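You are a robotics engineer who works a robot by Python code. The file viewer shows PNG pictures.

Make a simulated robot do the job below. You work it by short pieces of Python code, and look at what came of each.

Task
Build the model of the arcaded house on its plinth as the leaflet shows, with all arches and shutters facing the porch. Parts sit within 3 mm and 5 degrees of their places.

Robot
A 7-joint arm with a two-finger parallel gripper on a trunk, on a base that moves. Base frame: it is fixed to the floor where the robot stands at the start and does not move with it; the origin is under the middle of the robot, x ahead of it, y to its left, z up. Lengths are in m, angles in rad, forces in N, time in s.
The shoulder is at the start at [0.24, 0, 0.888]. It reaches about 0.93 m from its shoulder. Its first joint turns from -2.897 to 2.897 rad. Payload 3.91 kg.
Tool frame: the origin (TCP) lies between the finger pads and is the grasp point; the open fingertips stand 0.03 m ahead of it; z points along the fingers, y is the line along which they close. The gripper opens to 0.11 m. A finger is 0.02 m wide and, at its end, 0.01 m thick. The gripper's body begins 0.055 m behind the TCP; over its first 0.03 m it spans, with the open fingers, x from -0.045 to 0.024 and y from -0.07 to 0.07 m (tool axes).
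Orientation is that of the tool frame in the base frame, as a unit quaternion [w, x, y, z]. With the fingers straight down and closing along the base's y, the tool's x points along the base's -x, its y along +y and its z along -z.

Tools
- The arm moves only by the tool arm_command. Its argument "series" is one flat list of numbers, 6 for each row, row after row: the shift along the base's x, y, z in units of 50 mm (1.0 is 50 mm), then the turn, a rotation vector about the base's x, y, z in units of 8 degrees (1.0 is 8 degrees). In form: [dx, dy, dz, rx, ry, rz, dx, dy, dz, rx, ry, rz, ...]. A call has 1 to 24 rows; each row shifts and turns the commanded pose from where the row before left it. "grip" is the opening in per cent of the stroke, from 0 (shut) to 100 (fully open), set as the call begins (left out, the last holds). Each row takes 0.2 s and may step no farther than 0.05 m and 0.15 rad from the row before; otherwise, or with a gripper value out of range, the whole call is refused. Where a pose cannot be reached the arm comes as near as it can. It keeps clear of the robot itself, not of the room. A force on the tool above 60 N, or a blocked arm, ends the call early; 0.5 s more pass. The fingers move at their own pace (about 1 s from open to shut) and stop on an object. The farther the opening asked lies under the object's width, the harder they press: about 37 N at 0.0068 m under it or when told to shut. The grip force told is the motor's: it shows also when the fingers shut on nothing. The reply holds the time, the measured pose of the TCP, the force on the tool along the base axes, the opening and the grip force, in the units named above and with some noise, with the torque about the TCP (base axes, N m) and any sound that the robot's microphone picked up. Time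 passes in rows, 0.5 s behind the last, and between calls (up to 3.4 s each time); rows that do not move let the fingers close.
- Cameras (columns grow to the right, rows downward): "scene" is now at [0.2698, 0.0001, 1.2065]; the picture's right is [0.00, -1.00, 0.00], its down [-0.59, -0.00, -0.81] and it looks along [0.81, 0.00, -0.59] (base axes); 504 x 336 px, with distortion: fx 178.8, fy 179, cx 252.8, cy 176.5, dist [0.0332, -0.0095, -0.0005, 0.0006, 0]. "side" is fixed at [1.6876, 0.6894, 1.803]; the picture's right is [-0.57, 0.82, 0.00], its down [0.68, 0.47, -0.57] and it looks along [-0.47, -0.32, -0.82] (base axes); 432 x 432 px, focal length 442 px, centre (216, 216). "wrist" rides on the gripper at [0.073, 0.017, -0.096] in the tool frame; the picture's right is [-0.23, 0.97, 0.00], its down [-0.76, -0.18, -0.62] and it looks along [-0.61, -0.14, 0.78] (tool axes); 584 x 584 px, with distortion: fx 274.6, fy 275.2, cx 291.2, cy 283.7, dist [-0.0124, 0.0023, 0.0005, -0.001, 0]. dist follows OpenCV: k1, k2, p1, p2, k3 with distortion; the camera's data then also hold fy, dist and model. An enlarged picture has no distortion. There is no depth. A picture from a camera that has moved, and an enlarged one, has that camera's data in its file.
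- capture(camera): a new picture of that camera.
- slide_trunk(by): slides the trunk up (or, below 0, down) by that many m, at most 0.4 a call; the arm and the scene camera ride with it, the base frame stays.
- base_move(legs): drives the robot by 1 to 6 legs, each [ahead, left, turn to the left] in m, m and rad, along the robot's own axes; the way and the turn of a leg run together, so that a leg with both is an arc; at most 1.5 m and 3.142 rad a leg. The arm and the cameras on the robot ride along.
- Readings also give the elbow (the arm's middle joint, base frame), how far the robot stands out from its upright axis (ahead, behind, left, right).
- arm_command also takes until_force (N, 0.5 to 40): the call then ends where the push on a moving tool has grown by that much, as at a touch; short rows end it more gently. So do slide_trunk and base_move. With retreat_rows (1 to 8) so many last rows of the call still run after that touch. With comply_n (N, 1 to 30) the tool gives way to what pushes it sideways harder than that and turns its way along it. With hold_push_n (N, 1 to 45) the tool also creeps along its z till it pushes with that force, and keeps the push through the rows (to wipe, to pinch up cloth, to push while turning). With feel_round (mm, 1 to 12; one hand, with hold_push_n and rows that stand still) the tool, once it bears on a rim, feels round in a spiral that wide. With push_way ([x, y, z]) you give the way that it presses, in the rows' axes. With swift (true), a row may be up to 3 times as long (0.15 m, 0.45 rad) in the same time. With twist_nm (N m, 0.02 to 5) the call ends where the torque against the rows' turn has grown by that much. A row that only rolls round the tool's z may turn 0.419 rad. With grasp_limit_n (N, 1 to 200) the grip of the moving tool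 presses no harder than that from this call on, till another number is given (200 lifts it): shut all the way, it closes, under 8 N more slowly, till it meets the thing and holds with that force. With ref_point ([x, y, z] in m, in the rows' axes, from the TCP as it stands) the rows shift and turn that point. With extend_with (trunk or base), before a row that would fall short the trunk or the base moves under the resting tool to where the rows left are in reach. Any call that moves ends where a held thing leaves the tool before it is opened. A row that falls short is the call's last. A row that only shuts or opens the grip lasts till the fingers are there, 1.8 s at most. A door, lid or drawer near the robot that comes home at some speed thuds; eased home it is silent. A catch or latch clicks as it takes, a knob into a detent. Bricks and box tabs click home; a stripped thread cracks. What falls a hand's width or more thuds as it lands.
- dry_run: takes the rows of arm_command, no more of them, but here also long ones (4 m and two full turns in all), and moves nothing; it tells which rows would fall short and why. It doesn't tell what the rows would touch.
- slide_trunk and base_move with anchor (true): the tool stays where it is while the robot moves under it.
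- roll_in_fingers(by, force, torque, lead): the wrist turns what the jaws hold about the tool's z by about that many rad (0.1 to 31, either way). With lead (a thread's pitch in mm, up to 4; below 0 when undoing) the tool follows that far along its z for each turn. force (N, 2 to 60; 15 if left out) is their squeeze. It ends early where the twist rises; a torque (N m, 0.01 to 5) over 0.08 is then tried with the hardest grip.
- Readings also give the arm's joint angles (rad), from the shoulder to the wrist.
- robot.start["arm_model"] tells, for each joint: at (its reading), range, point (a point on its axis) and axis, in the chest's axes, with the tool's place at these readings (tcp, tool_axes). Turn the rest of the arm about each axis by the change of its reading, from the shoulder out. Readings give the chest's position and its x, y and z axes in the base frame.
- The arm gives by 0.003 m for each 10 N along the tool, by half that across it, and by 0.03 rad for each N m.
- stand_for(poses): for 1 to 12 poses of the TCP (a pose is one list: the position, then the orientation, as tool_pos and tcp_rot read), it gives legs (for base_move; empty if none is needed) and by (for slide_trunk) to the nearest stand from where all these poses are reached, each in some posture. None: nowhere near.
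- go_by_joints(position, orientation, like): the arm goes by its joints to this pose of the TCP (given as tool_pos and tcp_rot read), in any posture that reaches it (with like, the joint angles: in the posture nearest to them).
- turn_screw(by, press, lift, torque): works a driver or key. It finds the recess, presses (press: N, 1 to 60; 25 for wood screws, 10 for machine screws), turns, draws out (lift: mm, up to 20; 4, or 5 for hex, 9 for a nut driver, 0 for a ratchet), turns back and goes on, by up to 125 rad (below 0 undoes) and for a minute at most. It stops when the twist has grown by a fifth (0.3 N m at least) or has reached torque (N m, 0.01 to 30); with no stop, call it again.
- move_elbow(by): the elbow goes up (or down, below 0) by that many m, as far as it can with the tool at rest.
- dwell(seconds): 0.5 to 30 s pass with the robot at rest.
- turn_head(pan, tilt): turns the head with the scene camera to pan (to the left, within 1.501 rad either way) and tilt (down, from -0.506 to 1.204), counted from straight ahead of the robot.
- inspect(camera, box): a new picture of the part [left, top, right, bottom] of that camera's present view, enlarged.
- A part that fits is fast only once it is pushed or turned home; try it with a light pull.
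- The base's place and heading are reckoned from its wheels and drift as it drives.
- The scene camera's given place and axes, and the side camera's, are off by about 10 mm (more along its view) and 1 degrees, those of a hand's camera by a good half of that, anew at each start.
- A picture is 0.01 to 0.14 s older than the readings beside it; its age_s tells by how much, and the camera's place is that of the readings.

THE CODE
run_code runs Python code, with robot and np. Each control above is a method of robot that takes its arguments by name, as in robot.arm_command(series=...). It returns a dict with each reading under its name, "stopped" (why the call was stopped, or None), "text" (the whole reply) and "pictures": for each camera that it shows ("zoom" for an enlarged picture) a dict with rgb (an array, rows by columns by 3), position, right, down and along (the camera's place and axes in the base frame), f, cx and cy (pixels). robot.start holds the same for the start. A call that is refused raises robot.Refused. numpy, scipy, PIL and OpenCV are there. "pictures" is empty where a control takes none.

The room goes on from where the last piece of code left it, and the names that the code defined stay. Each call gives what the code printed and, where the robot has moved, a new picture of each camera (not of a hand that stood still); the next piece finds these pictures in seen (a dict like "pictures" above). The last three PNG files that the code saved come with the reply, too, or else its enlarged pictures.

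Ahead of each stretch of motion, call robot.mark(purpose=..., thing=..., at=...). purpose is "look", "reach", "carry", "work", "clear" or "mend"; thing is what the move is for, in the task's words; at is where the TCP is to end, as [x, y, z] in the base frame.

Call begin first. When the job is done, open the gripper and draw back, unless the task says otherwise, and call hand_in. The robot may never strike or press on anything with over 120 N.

Request:
begin()

```text
The code runs in /workdir/runs/start0.
time: 0.0
tool_pos: [0.5475, -0.0871, 1.0272]
tcp_rot: [0.0, 0.0, 1.0, 0.0]
force: [0.1, 0.6, 0.3]
wrist_torque: [0.03, -0.01, 0.03]
gripper_width: 0.11
finger_force: 0.0
joint angles: [1.393, 1.995, -0.846, 1.923, -0.853, 2.011, -2.281]
elbow: [0.3245, -0.3102, 1.0586]
trunk travel left (down, up): [-0.403, 0.279]
robot x, y, heading: [-0.001, 0.0019, -0.001]
stands out: [0.6, 0.34, 0.34, 0.382]
chest position: [0.1406, 0.0005, 0.8887]
chest axes: [[1.0, 0.0, 0.0], [0.0, 1.0, 0.0], [0.0, 0.0, 1.0]]
head pan, tilt: [0.002, 0.628]
at 0 s; pictures: scene, wrist, side
```

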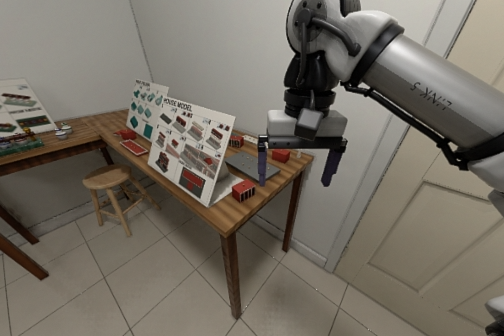

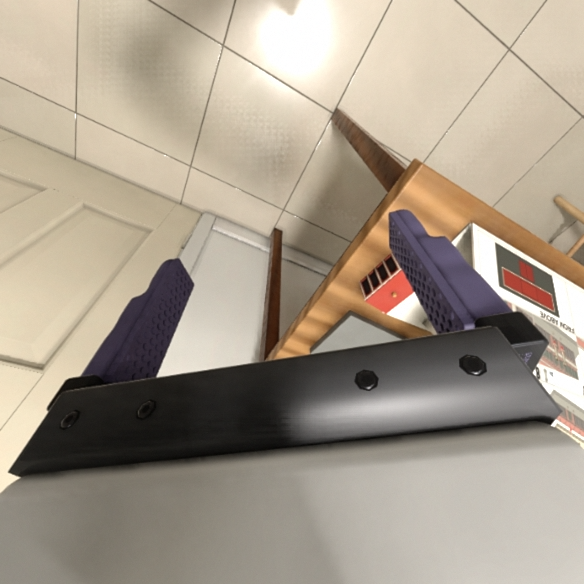

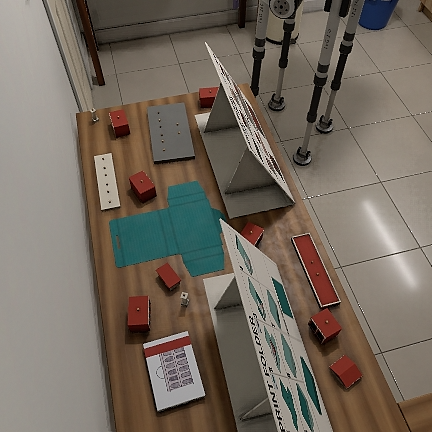

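```python
print(robot.start.keys())
print(robot.start['text'])
for k,v in robot.start['pictures'].items():
    print(k,{a:b for a,b in v.items() if a!='rgb'})
print(robot.start['arm_model'])
r=robot.inspect(camera='scene',box=[140,90,250,210])
r=robot.inspect(camera='side',box=[70,70,240,240])
r=robot.inspect(camera='side',box=[100,220,380,420])
print(r['text'])
```

```text
dict_keys(['stopped', 'text', 'time', 'tool_pos', 'tcp_rot', 'force', 'wrist_torque', 'gripper_width', 'finger_force', 'joint angles', 'elbow', 'trunk travel left (down, up)', 'robot x, y, heading', 'stands out', 'chest position', 'chest axes', 'head pan, tilt', 'pictures', 'arm_model'])
time: 0.0
tool_pos: [0.5475, -0.0871, 1.0272]
tcp_rot: [0.0, 0.0, 1.0, 0.0]
force: [0.1, 0.6, 0.3]
wrist_torque: [0.03, -0.01, 0.03]
gripper_width: 0.11
finger_force: 0.0
joint angles: [1.393, 1.995, -0.846, 1.923, -0.853, 2.011, -2.281]
elbow: [0.3245, -0.3102, 1.0586]
trunk travel left (down, up): [-0.403, 0.279]
robot x, y, heading: [-0.001, 0.0019, -0.001]
stands out: [0.6, 0.34, 0.34, 0.382]
chest position: [0.1406, 0.0005, 0.8887]
chest axes: [[1.0, 0.0, 0.0], [0.0, 1.0, 0.0], [0.0, 0.0, 1.0]]
head pan, tilt: [0.002, 0.628]
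scene {'position': array([2.6980e-01, 1.0000e-04, 1.2065e+00]), 'right': array([ 0.001, -1.   ,  0.   ]), 'down': array([-5.874e-01, -6.000e-04, -8.093e-01]), 'along': array([ 8.093e-01,  8.000e-04, -5.874e-01]), 'f': 178.8, 'cx': 252.8, 'cy': 176.5, 'fy': 179.0, 'dist': array([ 0.0332, -0.0095, -0.0005,  0.0006,  0.    ]), 'model': 'radial', 'age_s': 0.038}
wrist {'position': array([ 0.4761, -0.0696,  1.1217]), 'right': array([2.293e-01, 9.733e-01, 9.000e-04]), 'down': array([ 0.761 , -0.1798,  0.6233]), 'along': array([ 0.6069, -0.1423, -0.782 ]), 'f': 274.6, 'cx': 291.2, 'cy': 283.7, 'fy': 275.2, 'dist': array([-0.0124,  0.0023,  0.0005, -0.001 ,  0.    ]), 'model': 'radial', 'age_s': 0.048}
side {'position': array([1.6876, 0.6894, 1.803 ]), 'right': array([-0.5695,  0.822 ,  0.    ]), 'down': array([ 0.6755,  0.4681, -0.5697]), 'along': array([-0.4683, -0.3245, -0.8218]), 'f': 442.0, 'cx': 216.0, 'cy': 216.0, 'age_s': 0.039}
{'at': [1.39225, 1.99474, -0.84614, 1.92283, -0.85416, 2.00992, -2.28132], 'range': [[-2.86234, 2.86234], [-1.15192, 2.16421], [-2.56563, 2.56563], [0.03491, 2.56563], [-2.86234, 2.86234], [-2.00713, 2.00713], [-3.00197, 3.00197]], 'point': [[0.1, 0.0, 0.1], [0.1, 0.0, 0.0], [0.1175, -0.0969, 0.0444], [0.1826, -0.3088, 0.1694], [0.2643, -0.2545, 0.2394], [0.4088, -0.0866, 0.3435], [0.4088, -0.0866, 0.2735]], 'axis': [[0.0, 0.0, -1.0], [-0.9841, -0.1776, 0.0], [0.1619, -0.897, 0.4114], [-0.7071, 0.1853, 0.6824], [0.5903, 0.6861, 0.4253], [-0.758, 0.6522, 0.0], [0.0001, 0.0, -1.0]], 'slides': [False, False, False, False, False, False, False], 'tcp': [0.4088, -0.0866, 0.1385], 'tool_axes': [[-1.0, 0.0001, -0.0001], [0.0001, 1.0, 0.0], [0.0001, 0.0, -1.0]]}
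1.54 times; it has an f, cx and cy of its own
at 0 s; pictures: 002_zoom.png, 003_zoom.png, 004_zoom.png
```

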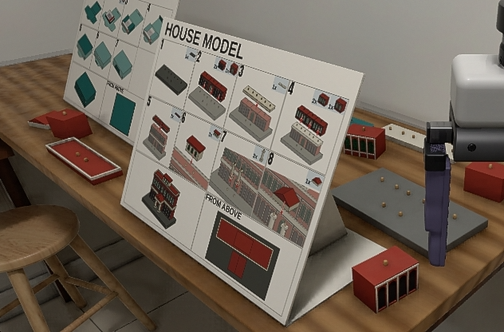

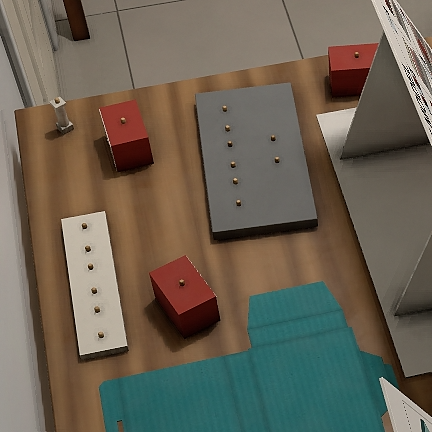

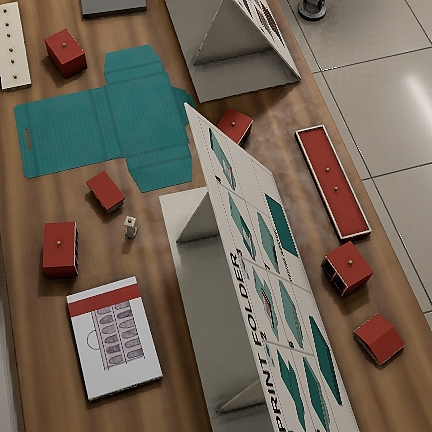

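```python
import cv2
from PIL import Image
def save(name,rgb,s=1):
    if s!=1: rgb=cv2.resize(rgb,None,fx=s,fy=s,interpolation=cv2.INTER_CUBIC)
    Image.fromarray(rgb).save(name)
Z={}
for i,b in enumerate([[158,96,242,152],[150,120,234,176],[146,152,230,208]]):
    r=robot.inspect(camera='scene',box=b)
    Z[i]=r['pictures']['zoom']
    save(f'z{i}.png',Z[i]['rgb'],2.5)
print(r['text'],{a:b for a,b in Z[2].items() if a!='rgb'})
```

```text
5.94 times; it has an f, cx and cy of its own {'position': array([2.6980e-01, 1.0000e-04, 1.2065e+00]), 'right': array([ 0.001, -1.   ,  0.   ]), 'down': array([-5.874e-01, -6.000e-04, -8.093e-01]), 'along': array([ 8.093e-01,  8.000e-04, -5.874e-01]), 'f': 1062.6, 'cx': 633.8, 'cy': 145.0, 'age_s': 0.038}
at 0 s; pictures: z0.png, z1.png, z2.png
```

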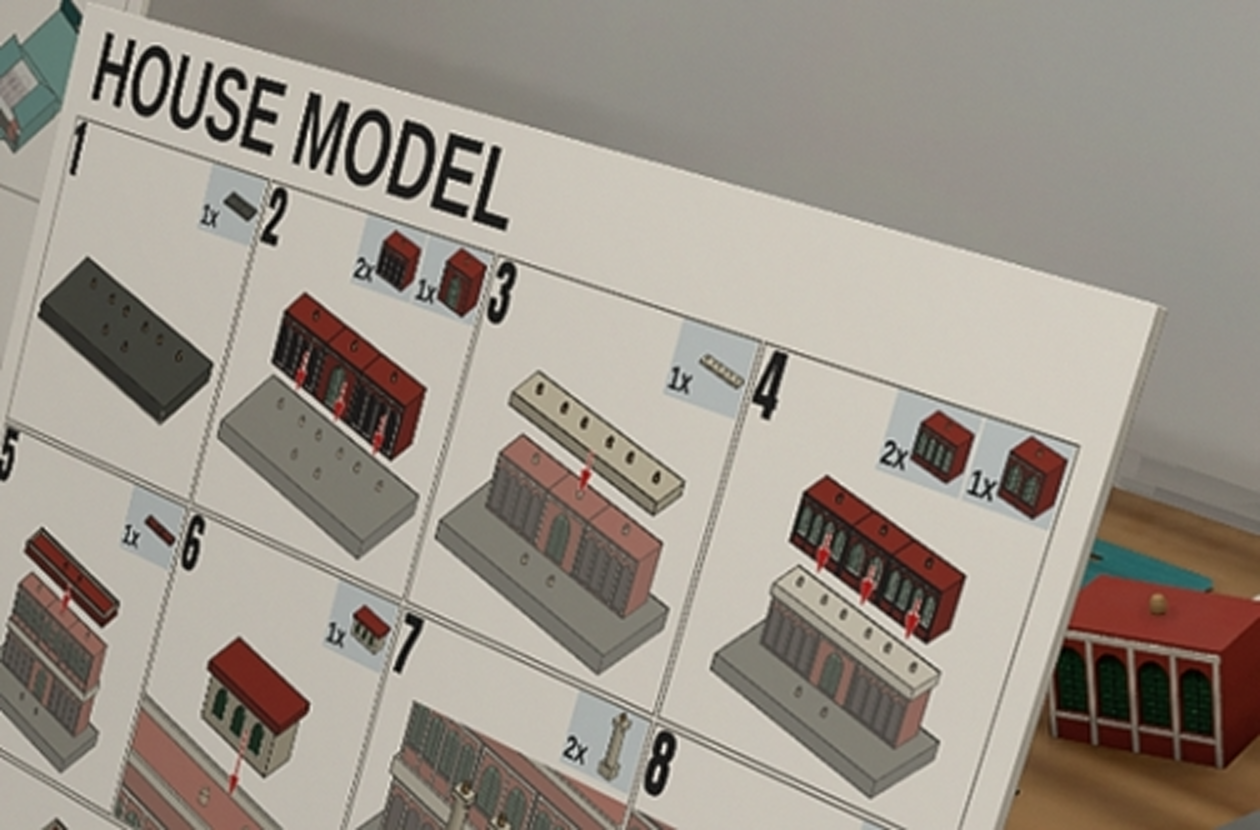

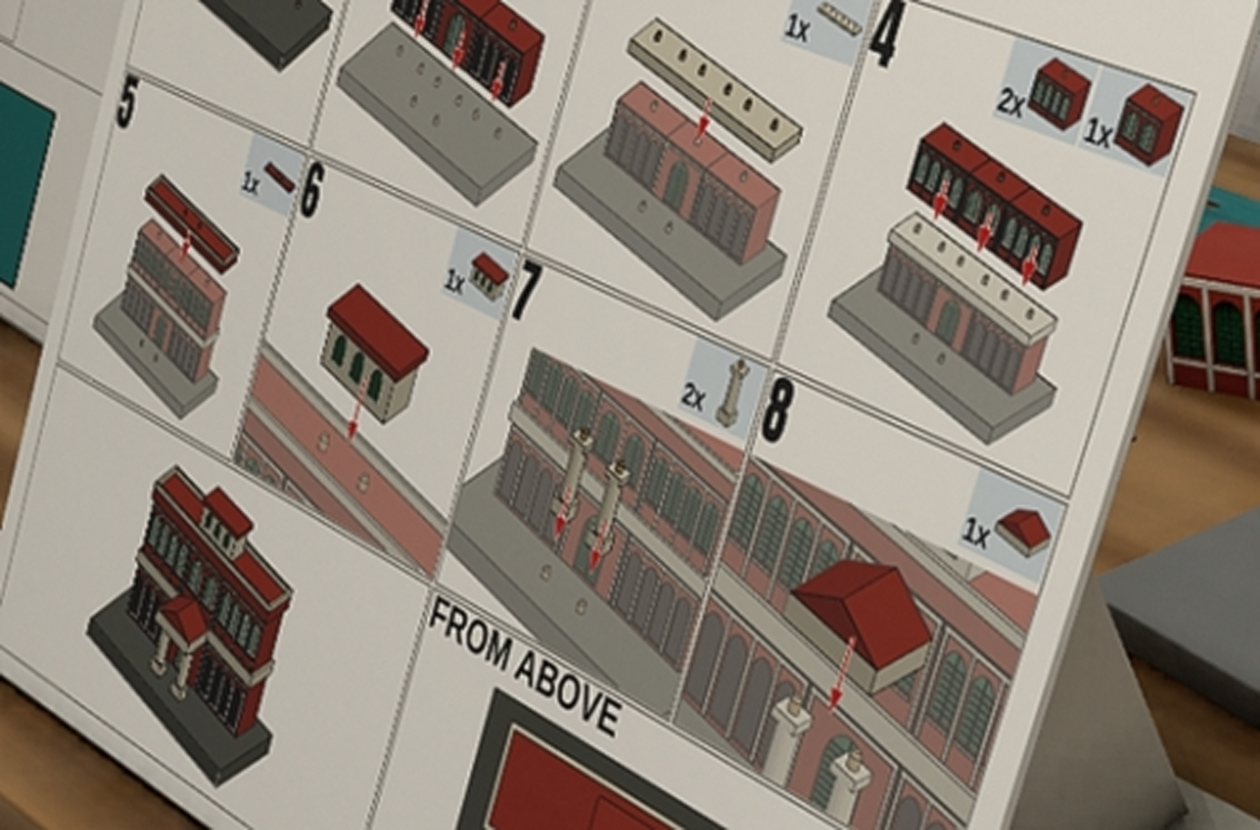

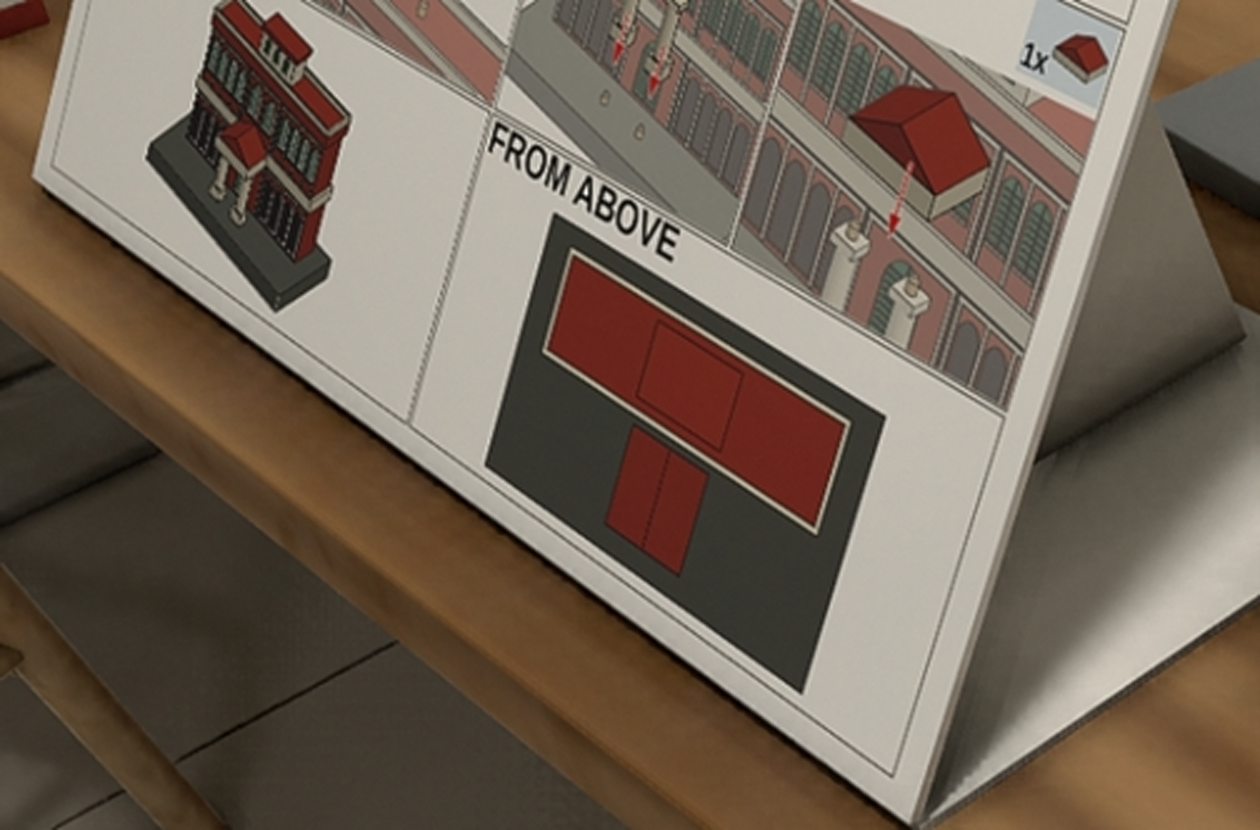

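```python
def mosaic(cam,box,n):
    # n: px size of tile
    l,t,r_,b=box
    tiles=[]
    for y in range(t,b,n[1]):
        for x in range(l,r_,n[0]):
            p=robot.inspect(camera=cam,box=[x,y,x+n[0],y+n[1]])['pictures']['zoom']
            tiles.append(p)
    return tiles
def stitch(tiles):
    # build one pinhole picture
    f=max(t['f'] for t in tiles)
    x0=min(-t['cx']*f/t['f'] for t in tiles); y0=min(-t['cy']*f/t['f'] for t in tiles)
    x1=max((t['rgb'].shape[1]-t['cx'])*f/t['f'] for t in tiles); y1=max((t['rgb'].shape[0]-t['cy'])*f/t['f'] for t in tiles)
    W=int(x1-x0);H=int(y1-y0)
    out=np.zeros((H,W,3),np.uint8)
    for t in tiles:
        s=f/t['f']
        M=np.array([[s,0,-t['cx']*s-x0],[0,s,-t['cy']*s-y0]])
        im=cv2.warpAffine(t['rgb'],M,(W,H),flags=cv2.INTER_CUBIC,borderMode=cv2.BORDER_REPLICATE)
        m=cv2.warpAffine(np.full(t['rgb'].shape[:2],255,np.uint8),M,(W,H),flags=cv2.INTER_NEAREST)
        out[m>0]=im[m>0]
    d={k:v for k,v in tiles[0].items()}
    d.update(rgb=out,f=f,cx=-x0,cy=-y0)
    return d
T=mosaic('side',[72,72,432,432],(72,72))
S0=stitch(T)
print(S0['rgb'].shape,S0['f'],S0['cx'],S0['cy'])
save('s_a.png',S0['rgb'][0:1000,0:1100])
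save('s_b.png',S0['rgb'][850:2000,200:1300])
save('s_c.png',S0['rgb'][850:2000,900:1900])
```

```text
(2160, 2160, 3) 2651.8 864.0 864.0
at 0 s; pictures: s_a.png, s_b.png, s_c.png
```

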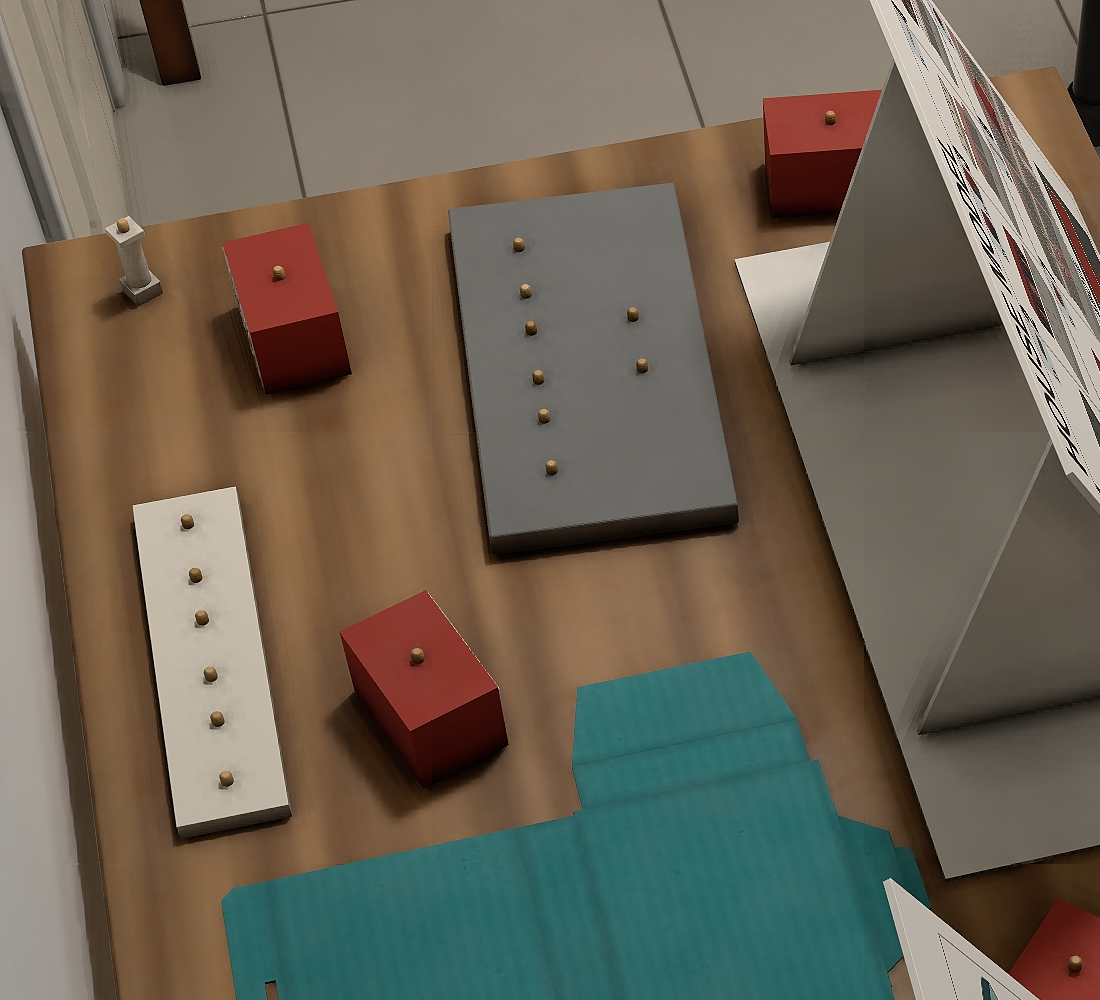

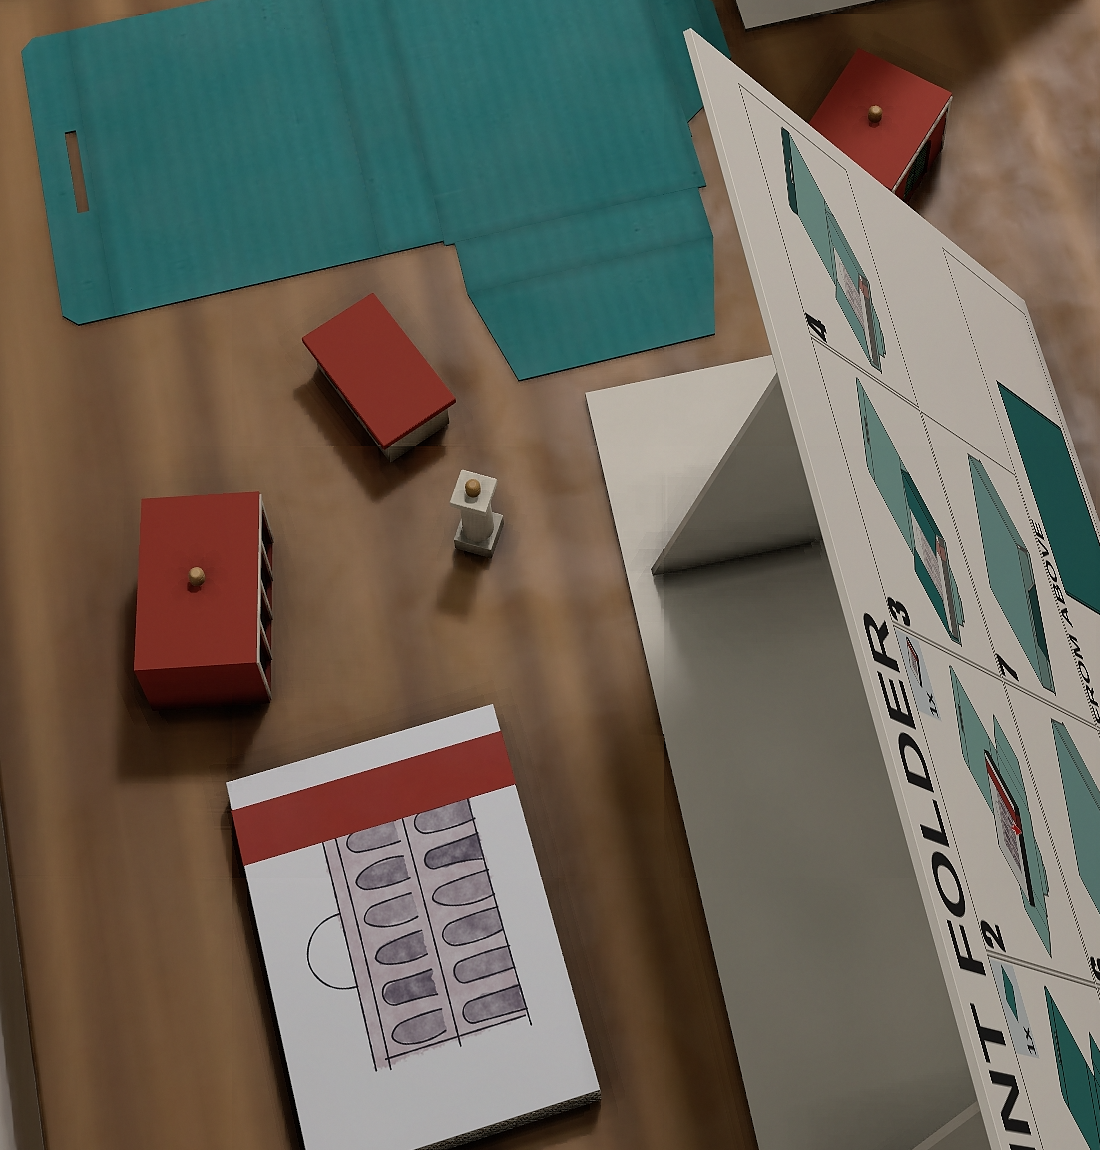

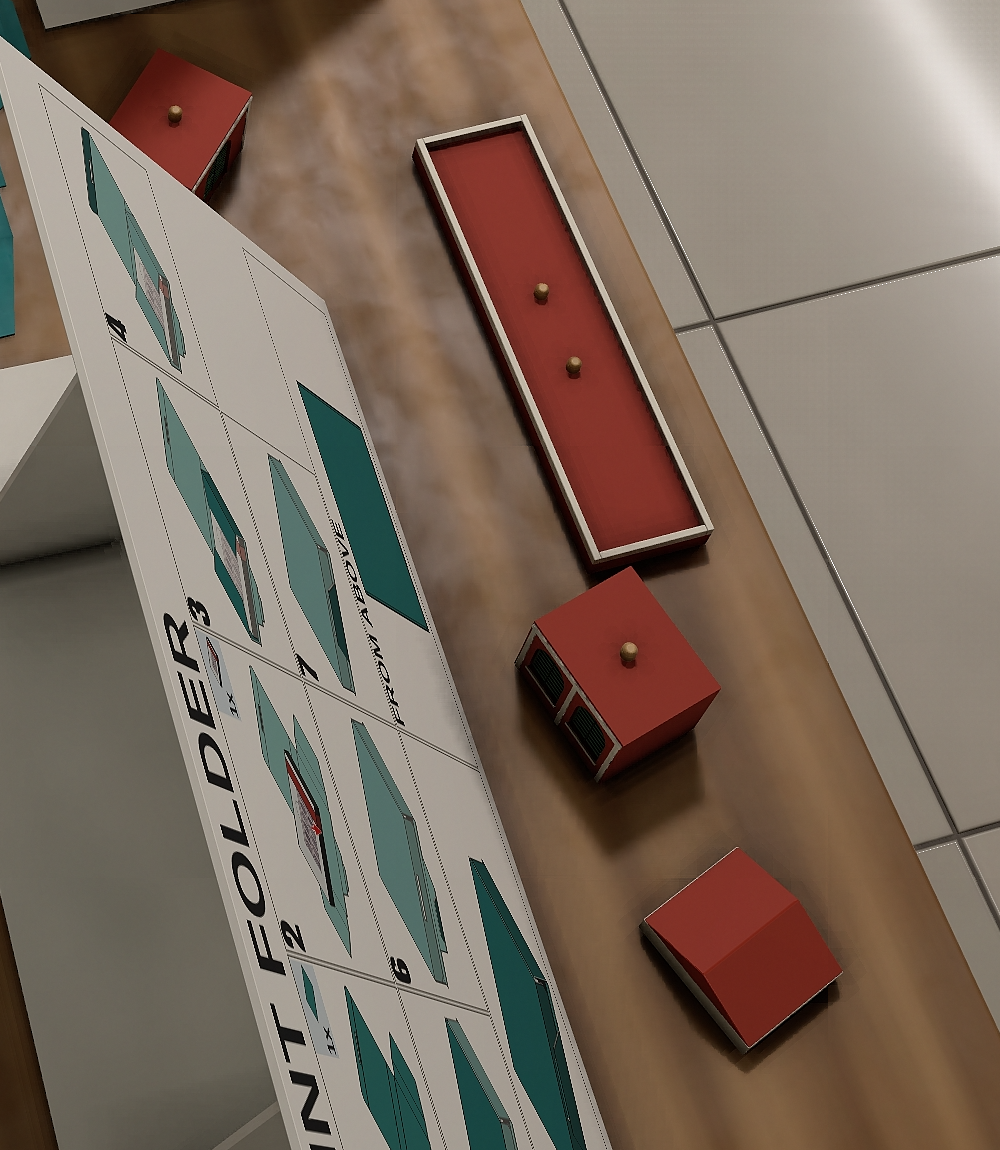

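```python
T=mosaic('scene',[0,56,336,336],(84,56))
C0=stitch(T)
print(C0['rgb'].shape,C0['f'],C0['cx'],C0['cy'])
save('c_all.png',C0['rgb'],0.6)
save('c_a.png',C0['rgb'][350:1150,1200:2000],1.4)
save('c_b.png',C0['rgb'][100:1000,300:1300],1.2)
```

```text
(1677, 2024, 3) 1088.8 1516.858523692656 722.7379310344827
at 0 s; pictures: c_all.png, c_a.png, c_b.png
```

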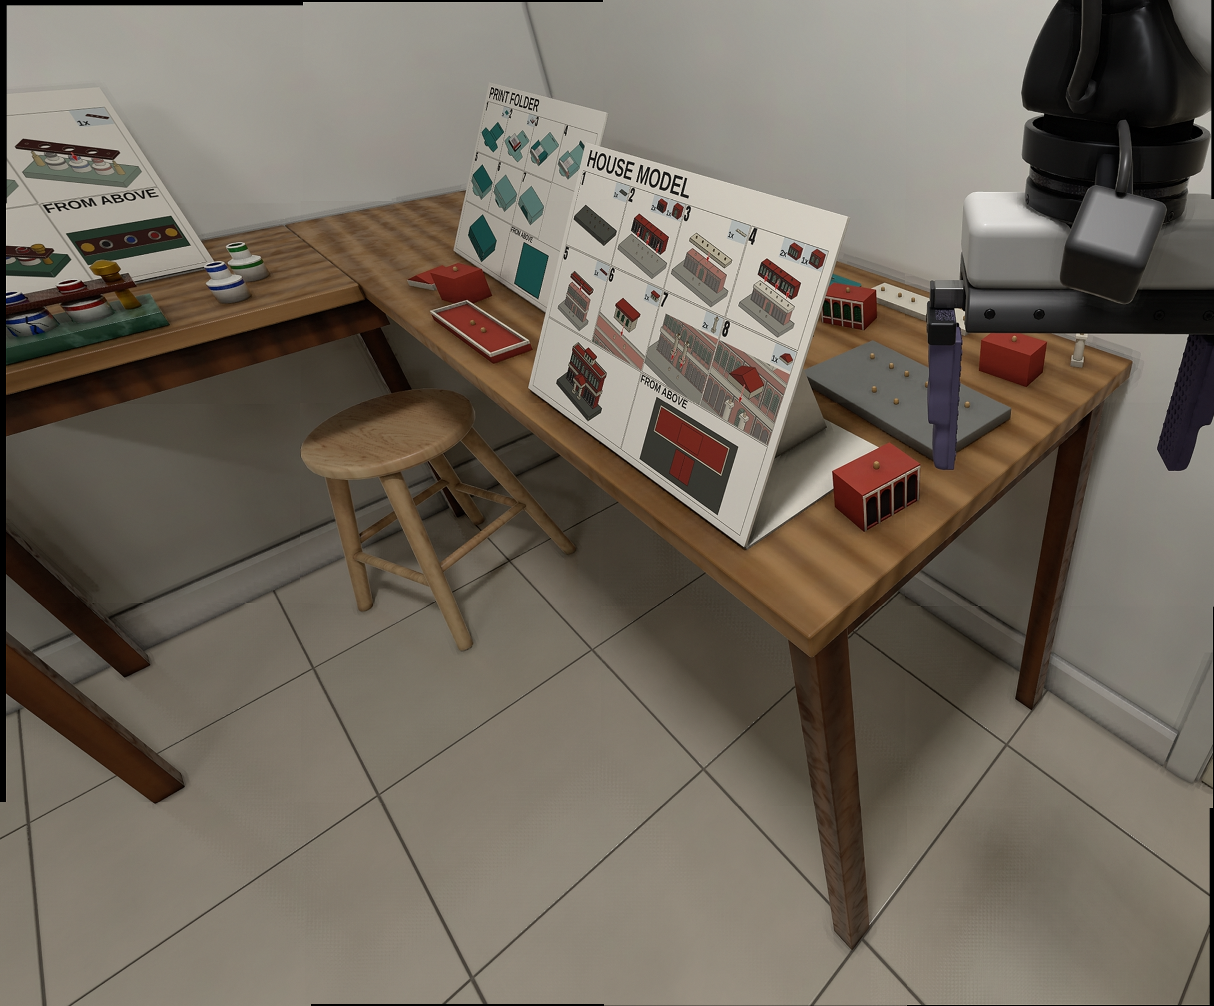

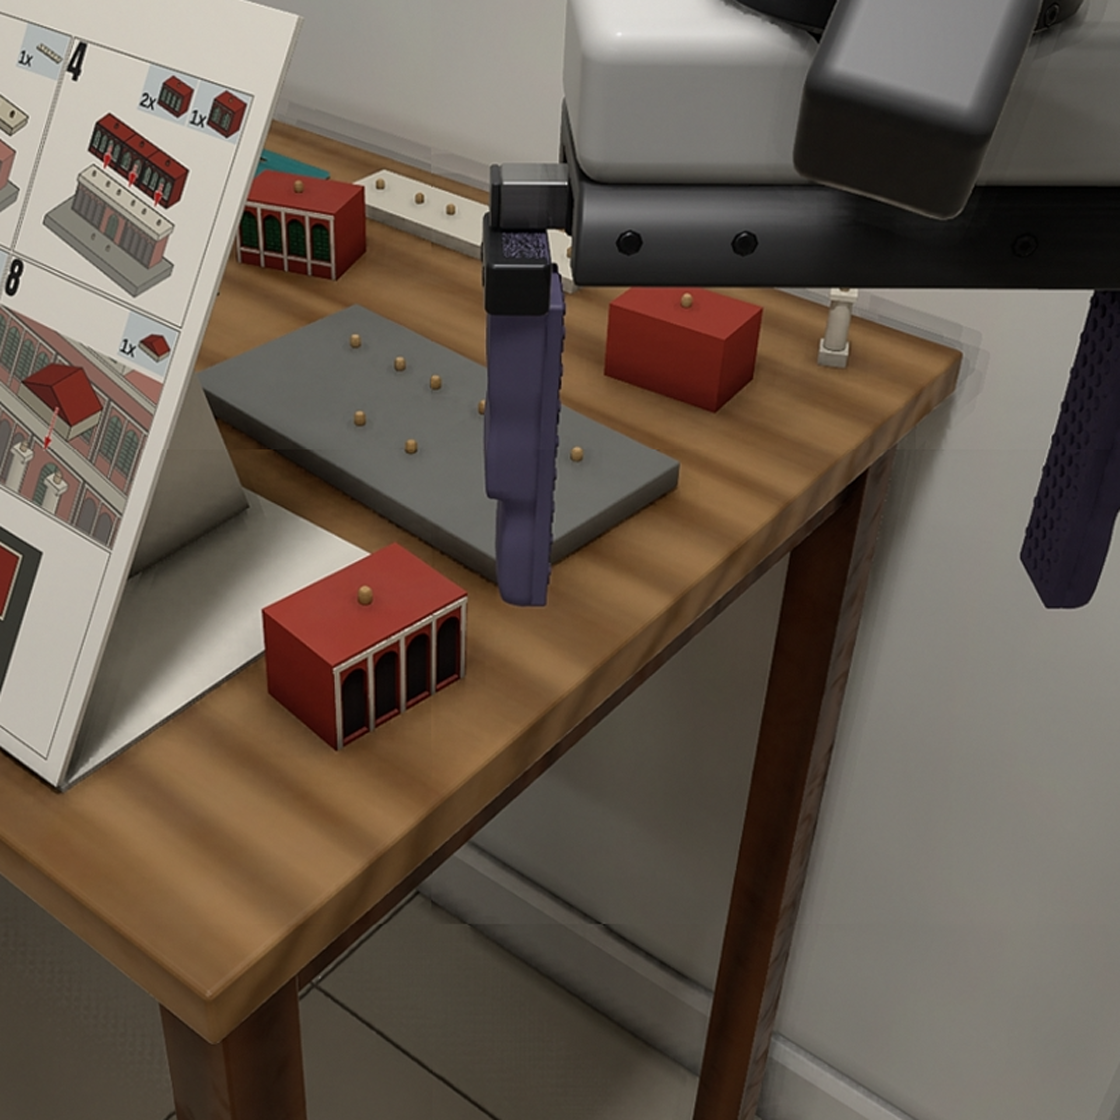

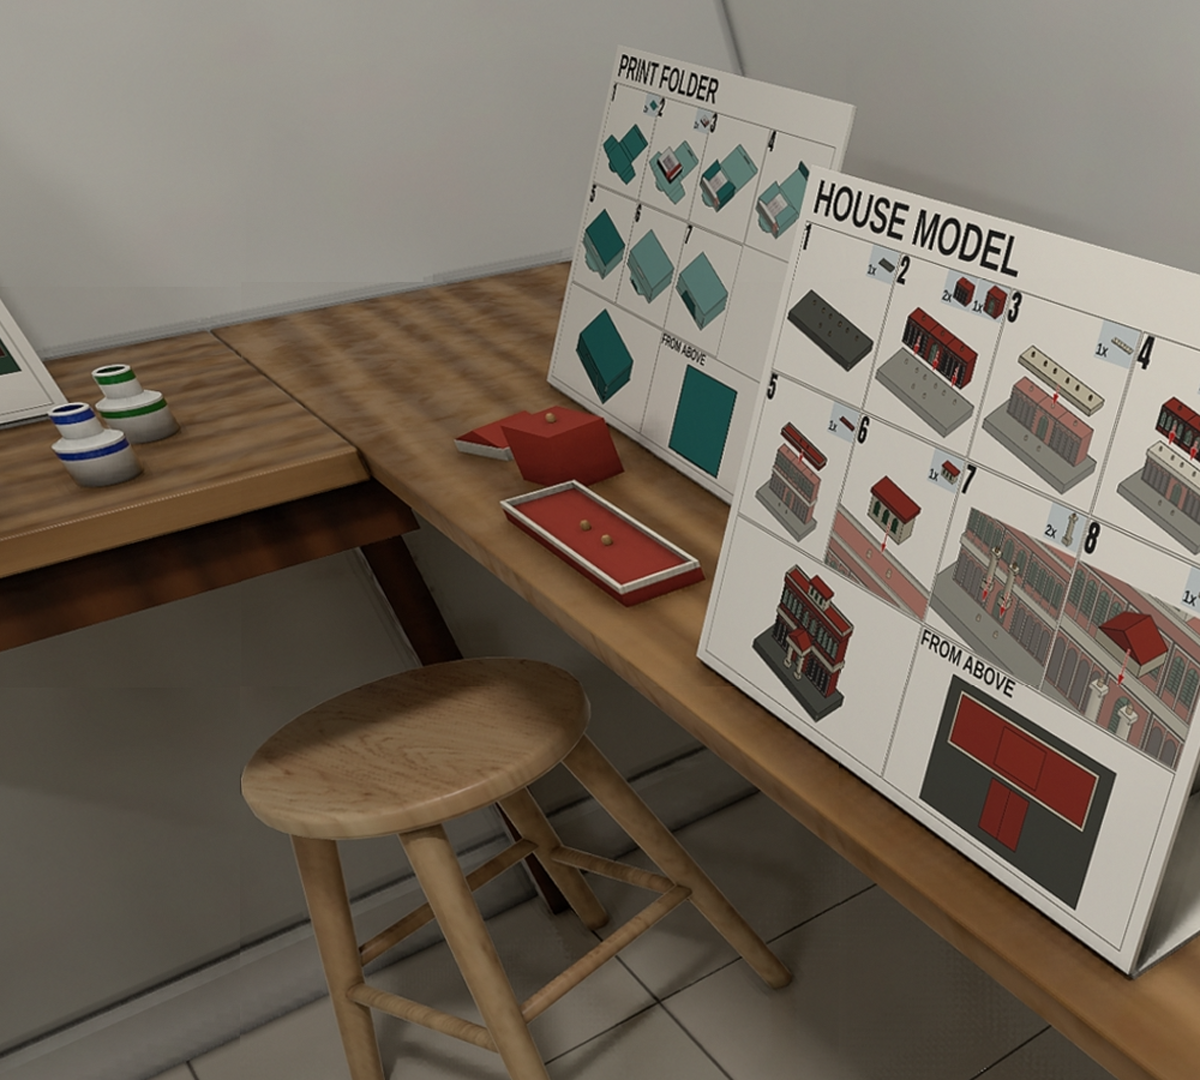

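```python
from scipy.spatial.transform import Rotation as Ro
from scipy.optimize import least_squares
np.set_printoptions(precision=4,suppress=True,linewidth=160)
def camR(c):
    R=np.array([c['right'],c['down'],c['along']]).T
    u,s,vt=np.linalg.svd(R); return u@vt
def ray(c,uv):
    uv=np.array(uv,float)
    if 'dist' in c and c.get('dist') is not None:
        K=np.array([[c['f'],0,c['cx']],[0,c.get('fy',c['f']),c['cy']],[0,0,1]])
        xy=cv2.undistortPoints(uv.reshape(1,1,2),K,np.array(c['dist'])).ravel()
    else: xy=(uv-[c['cx'],c['cy']])/c['f']
    d=camR(c)@np.array([xy[0],xy[1],1]); return np.array(c['position']),d/np.linalg.norm(d)
def proj(c,P):
    P=np.atleast_2d(P); q=(P-c['position'])@camR(c)
    if 'dist' in c and c.get('dist') is not None:
        K=np.array([[c['f'],0,c['cx']],[0,c.get('fy',c['f']),c['cy']],[0,0,1]])
        return cv2.projectPoints(q,np.zeros(3),np.zeros(3),K,np.array(c['dist']))[0].reshape(-1,2)
    return q[:,:2]/q[:,2:]*c['f']+[c['cx'],c['cy']]
def onz(c,uv,z):
    o,d=ray(c,uv); return o+d*(z-o[2])/d[2]
def tri(rays):
    A=np.zeros((3,3));b=np.zeros(3)
    for o,d in rays:
        M=np.eye(3)-np.outer(d,d);A+=M;b+=M@o
    P=np.linalg.solve(A,b)
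    return P,[np.linalg.norm(np.cross(P-o,d)) for o,d in rays]
ca=lambda x,y:(1200+x/1.4,350+y/1.4)
cb=lambda x,y:(300+x/1.2,100+y/1.2)
sc=lambda x,y:(900+x,850+y)
sb=lambda x,y:(200+x,850+y)
pairs={'p1':((518,244),ca(577,454)),'p3':((530,327),ca(483,406)),'p4':((537,376),ca(435,381)),'p5':((544,415),ca(399,363)),'p6':((551,467),ca(355,340)),
'q1':((632,313),ca(411,446)),'q2':((642,365),ca(359,417)),'A':((830,117),ca(365,595)),'B':((278,272),ca(686,300)),'C':((417,655),ca(298,186)),
's6':((226,778),ca(380,184)),'s5':((217,718),ca(419,198)),'s4':((210,674),ca(450,209)),'T1':((22,248),ca(961,355)),'T2':((1056,67),ca(212,997)),
'r1':(sc(541,292),cb(607,540)),'r2':(sc(573,365),cb(585,525)),'N':(sc(628,652),cb(549,417)),'plc':((448,209),ca(679,464)),'plc2':((490,536),ca(355,305)),'plc3':((737,504),ca(202,372)),
'L1':((1068,472),cb(814,166)),'L2':(sb(688,29),cb(856,106))}
for k,(a,b) in pairs.items():
    P,e=tri([ray(S0,a),ray(C0,b)]); print(k,P,np.round(e[0]*2000,1))
```

```text
p1 [ 0.8907 -0.0763  0.8059] 29.1
p3 [ 0.9356 -0.0317  0.8052] 29.0
p4 [ 0.9609 -0.007   0.8045] 28.3
p5 [0.98   0.0126 0.8039] 27.5
p6 [1.0057 0.0374 0.8031] 27.0
q1 [0.8958 0.0049 0.8057] 26.7
q2 [0.9226 0.0318 0.8051] 25.8
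A [0.7374 0.021  0.8381] 22.8
B [ 1.0028 -0.142   0.8328] 32.8
C [1.1534 0.0784 0.8288] 27.9
s6 [1.2428 0.0311 0.7925] 30.4
s5 [1.2193 0.0042 0.7933] 31.1
s4 [ 1.2016 -0.0164  0.7937] 31.5
T1 [ 1.0366 -0.3104  0.7829] 38.7
T2 [0.5809 0.0682 0.7943] 15.4
r1 [1.0854 0.5838 0.7917] 12.8
r2 [1.1088 0.6116 0.7914] 13.1
N [1.2255 0.689  0.824 ] 14.0
plc [ 0.8892 -0.1267  0.8023] 31.5
plc2 [1.0567 0.0394 0.7981] 28.7
plc3 [0.9691 0.1216 0.8003] 14.7
L1 [1.0527 0.3548 1.0412] 14.4
L2 [1.2496 0.4055 1.0381] 15.9
at 0 s; pictures: none, as the robot has not moved
```

```python
T=mosaic('side',[216,0,432,216],(72,72)); Sr=stitch(T); save('s_r.png',Sr['rgb'],0.8)
T=mosaic('wrist',[292,98,584,390],(146,146)); W0=stitch(T); save('w0.png',W0['rgb'])
print(W0['f'],W0['cx'],W0['cy'],W0['rgb'].shape)
T=mosaic('scene',[252,0,504,336],(126,84)); Cr=stitch(T); save('c_r.png',Cr['rgb'],0.8)
```

```text
1091.6 -3.5 753.7580075187971 (1184, 1182, 3)
at 0 s; pictures: s_r.png, w0.png, c_r.png
```

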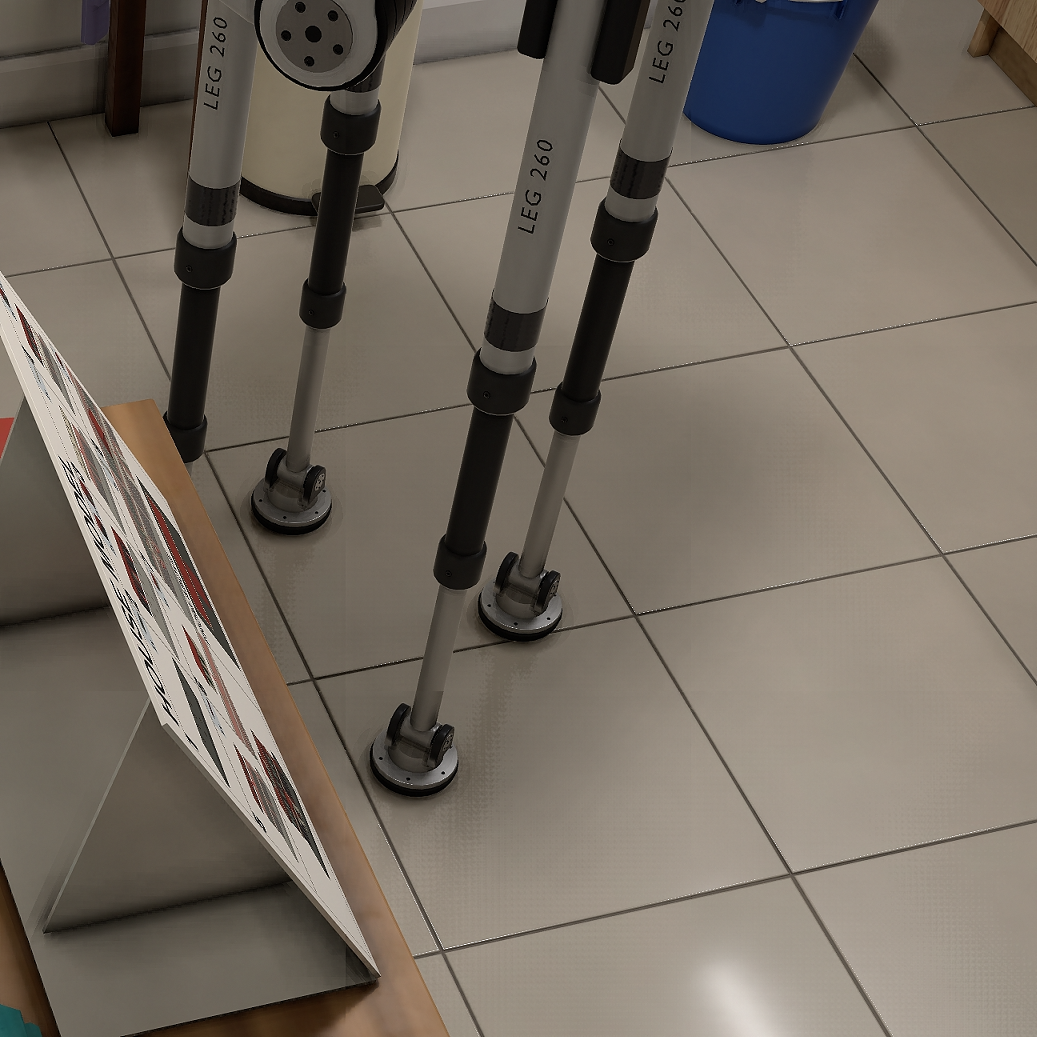

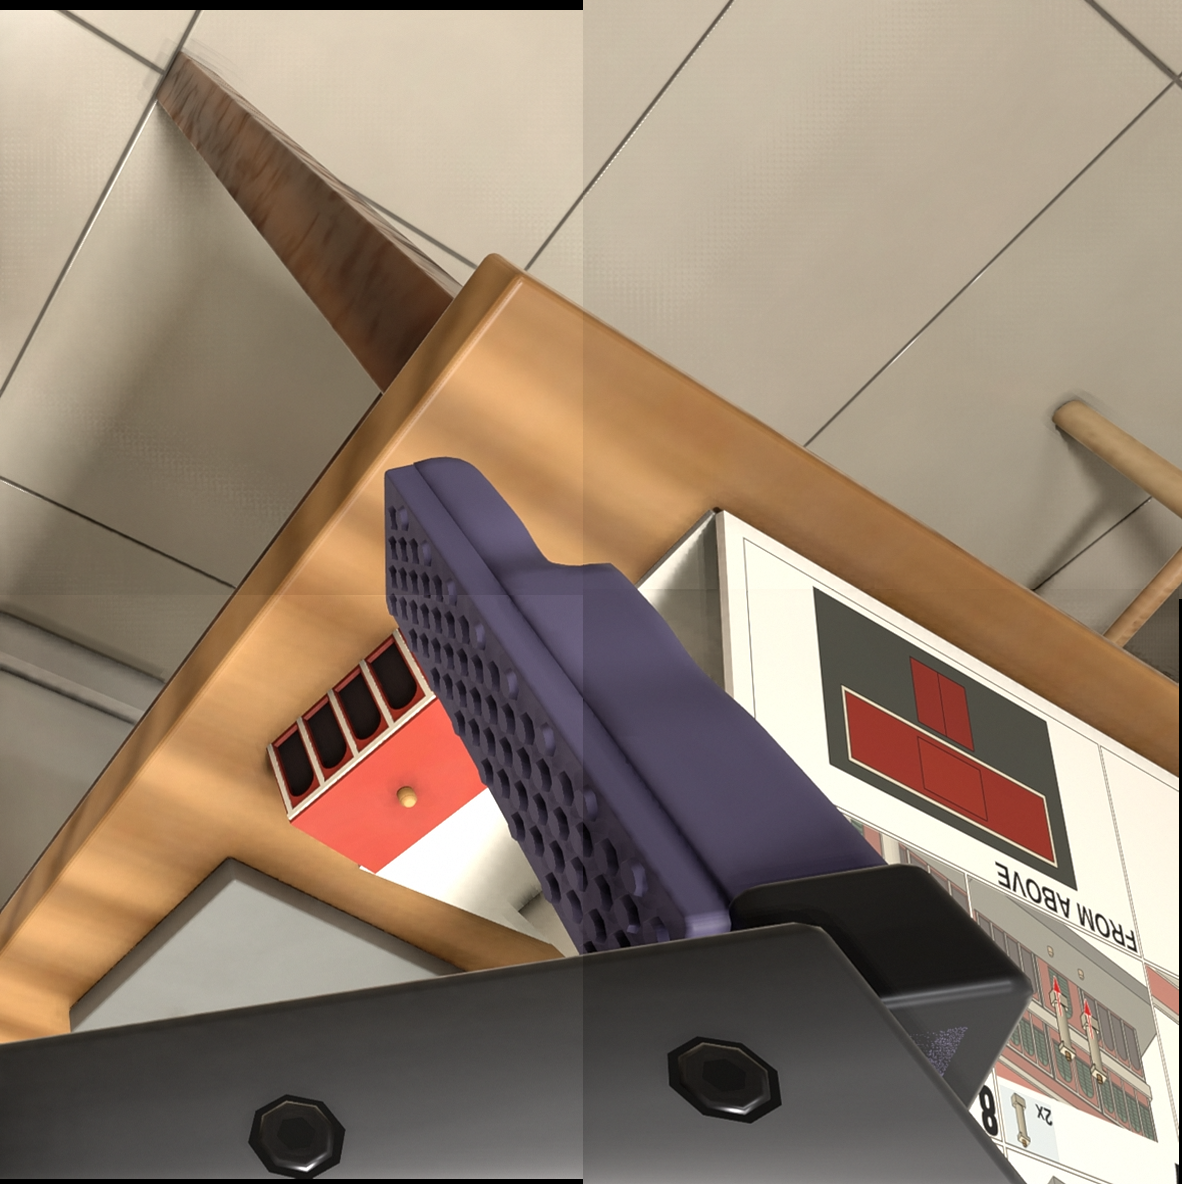

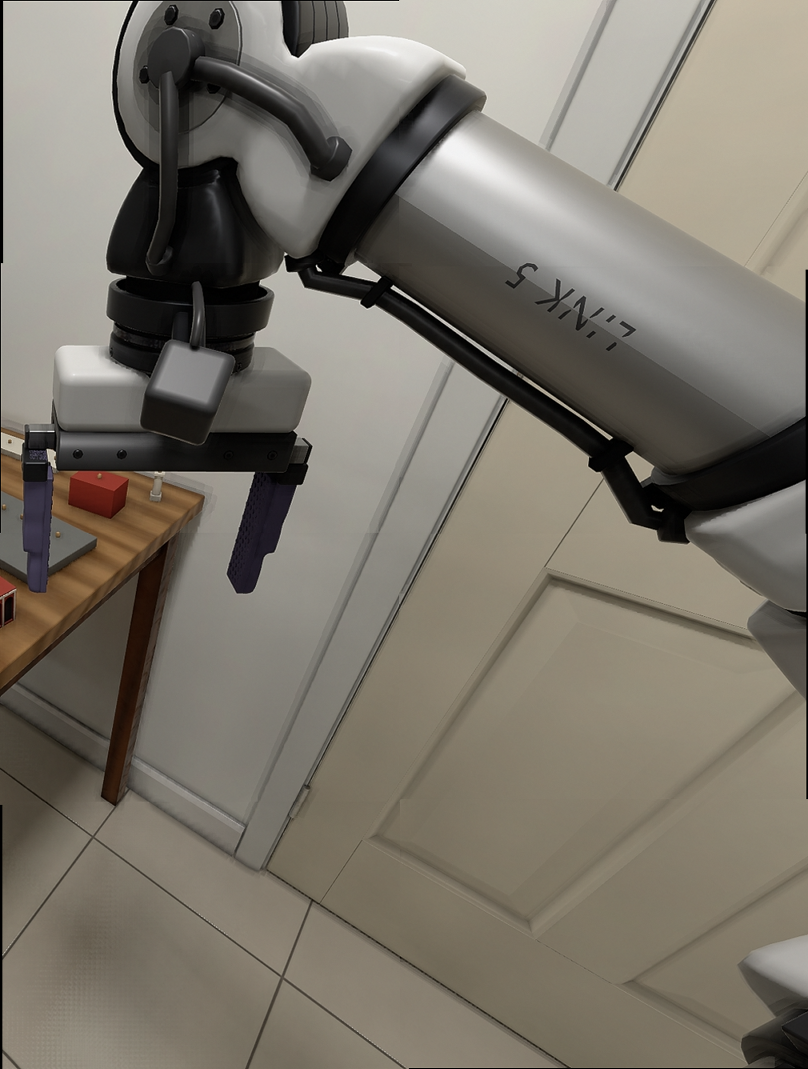

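```python
call=lambda x,y:(x/0.6,y/0.6)
def srp(x,y):
    return ((x/0.8-Sr['cx'])/Sr['f']*S0['f']+S0['cx'],(y/0.8-Sr['cy'])/Sr['f']*S0['f']+S0['cy'])
for p in [(862,938),(706,768),(594,650),(378,796),(472,978),(1008,745),(314,667)]: print('C',onz(C0,call(*p),0))
for p in [(316,680),(442,950),(791,874),(637,615),(943,554),(791,346),(205,452),(113,259),(391,211)]: print('S',onz(S0,srp(*p),0))
for p in [(166,74),(1178,80)]: print('W',onz(W0,p,0))
print(onz(S0,(265,13),0))
for k,(w,c) in {'T2':((519,277),ca(212,997)),'A':((406,796),ca(365,595)),'Lb':((717,511),ca(62,790)),'fa1':((813,586),cb(1076,909)),'fa2':((1046,721),cb(920,797)),'fa3':((1077,889),cb(953,674)),'fa4':((830,763),cb(1116,773))}.items():
    print(k,tri([ray(W0,w),ray(C0,c)]))
```

```text
C [0.6239 0.0737 0.    ]
C [0.8821 0.3771 0.    ]
C [1.1362 0.6834 0.    ]
C [0.8317 0.949  0.    ]
C [0.575  0.6417 0.    ]
C [ 0.9263 -0.185   0.    ]
C [1.0937 1.257  0.    ]
S [ 0.0318 -0.0079  0.    ]
S [0.2999 0.3002 0.    ]
S [-0.0097  0.5645  0.    ]
S [-0.281  0.255 -0.   ]
S [-0.5922  0.5185  0.    ]
S [-0.8643  0.2065  0.    ]
S [-0.2368 -0.3252  0.    ]
S [-0.5077 -0.6411 -0.    ]
S [-0.825  -0.3778  0.    ]
W [0.6377 0.0463 0.    ]
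W [0.8469 0.914  0.    ]
[ 0.1176 -1.1739  0.    ]
T2 (array([0.6204, 0.0828, 0.7323]), [np.float64(0.003949398389096395), np.float64(0.003949398389096416)])
A (array([0.8238, 0.0356, 0.7599]), [np.float64(0.00254800107604306), np.float64(0.0025480010760431868)])
Lb (array([0.7287, 0.1625, 0.7297]), [np.float64(0.0019544817782294554), np.float64(0.001954481778229377)])
fa1 (array([0.7634, 0.197 , 0.7434]), [np.float64(0.001969589372119589), np.float64(0.0019695893721194788)])
fa2 (array([0.8584, 0.31  , 0.7428]), [np.float64(0.000932082221577034), np.float64(0.000932082221577234)])
fa3 (array([0.8901, 0.2868, 0.8075]), [np.float64(0.0002533645602694516), np.float64(0.0002533645602697202)])
fa4 (array([0.7973, 0.1747, 0.8065]), [np.float64(0.0007987997928385922), np.float64(0.0007987997928388509)])
at 0 s; pictures: none, as the robot has not moved
```

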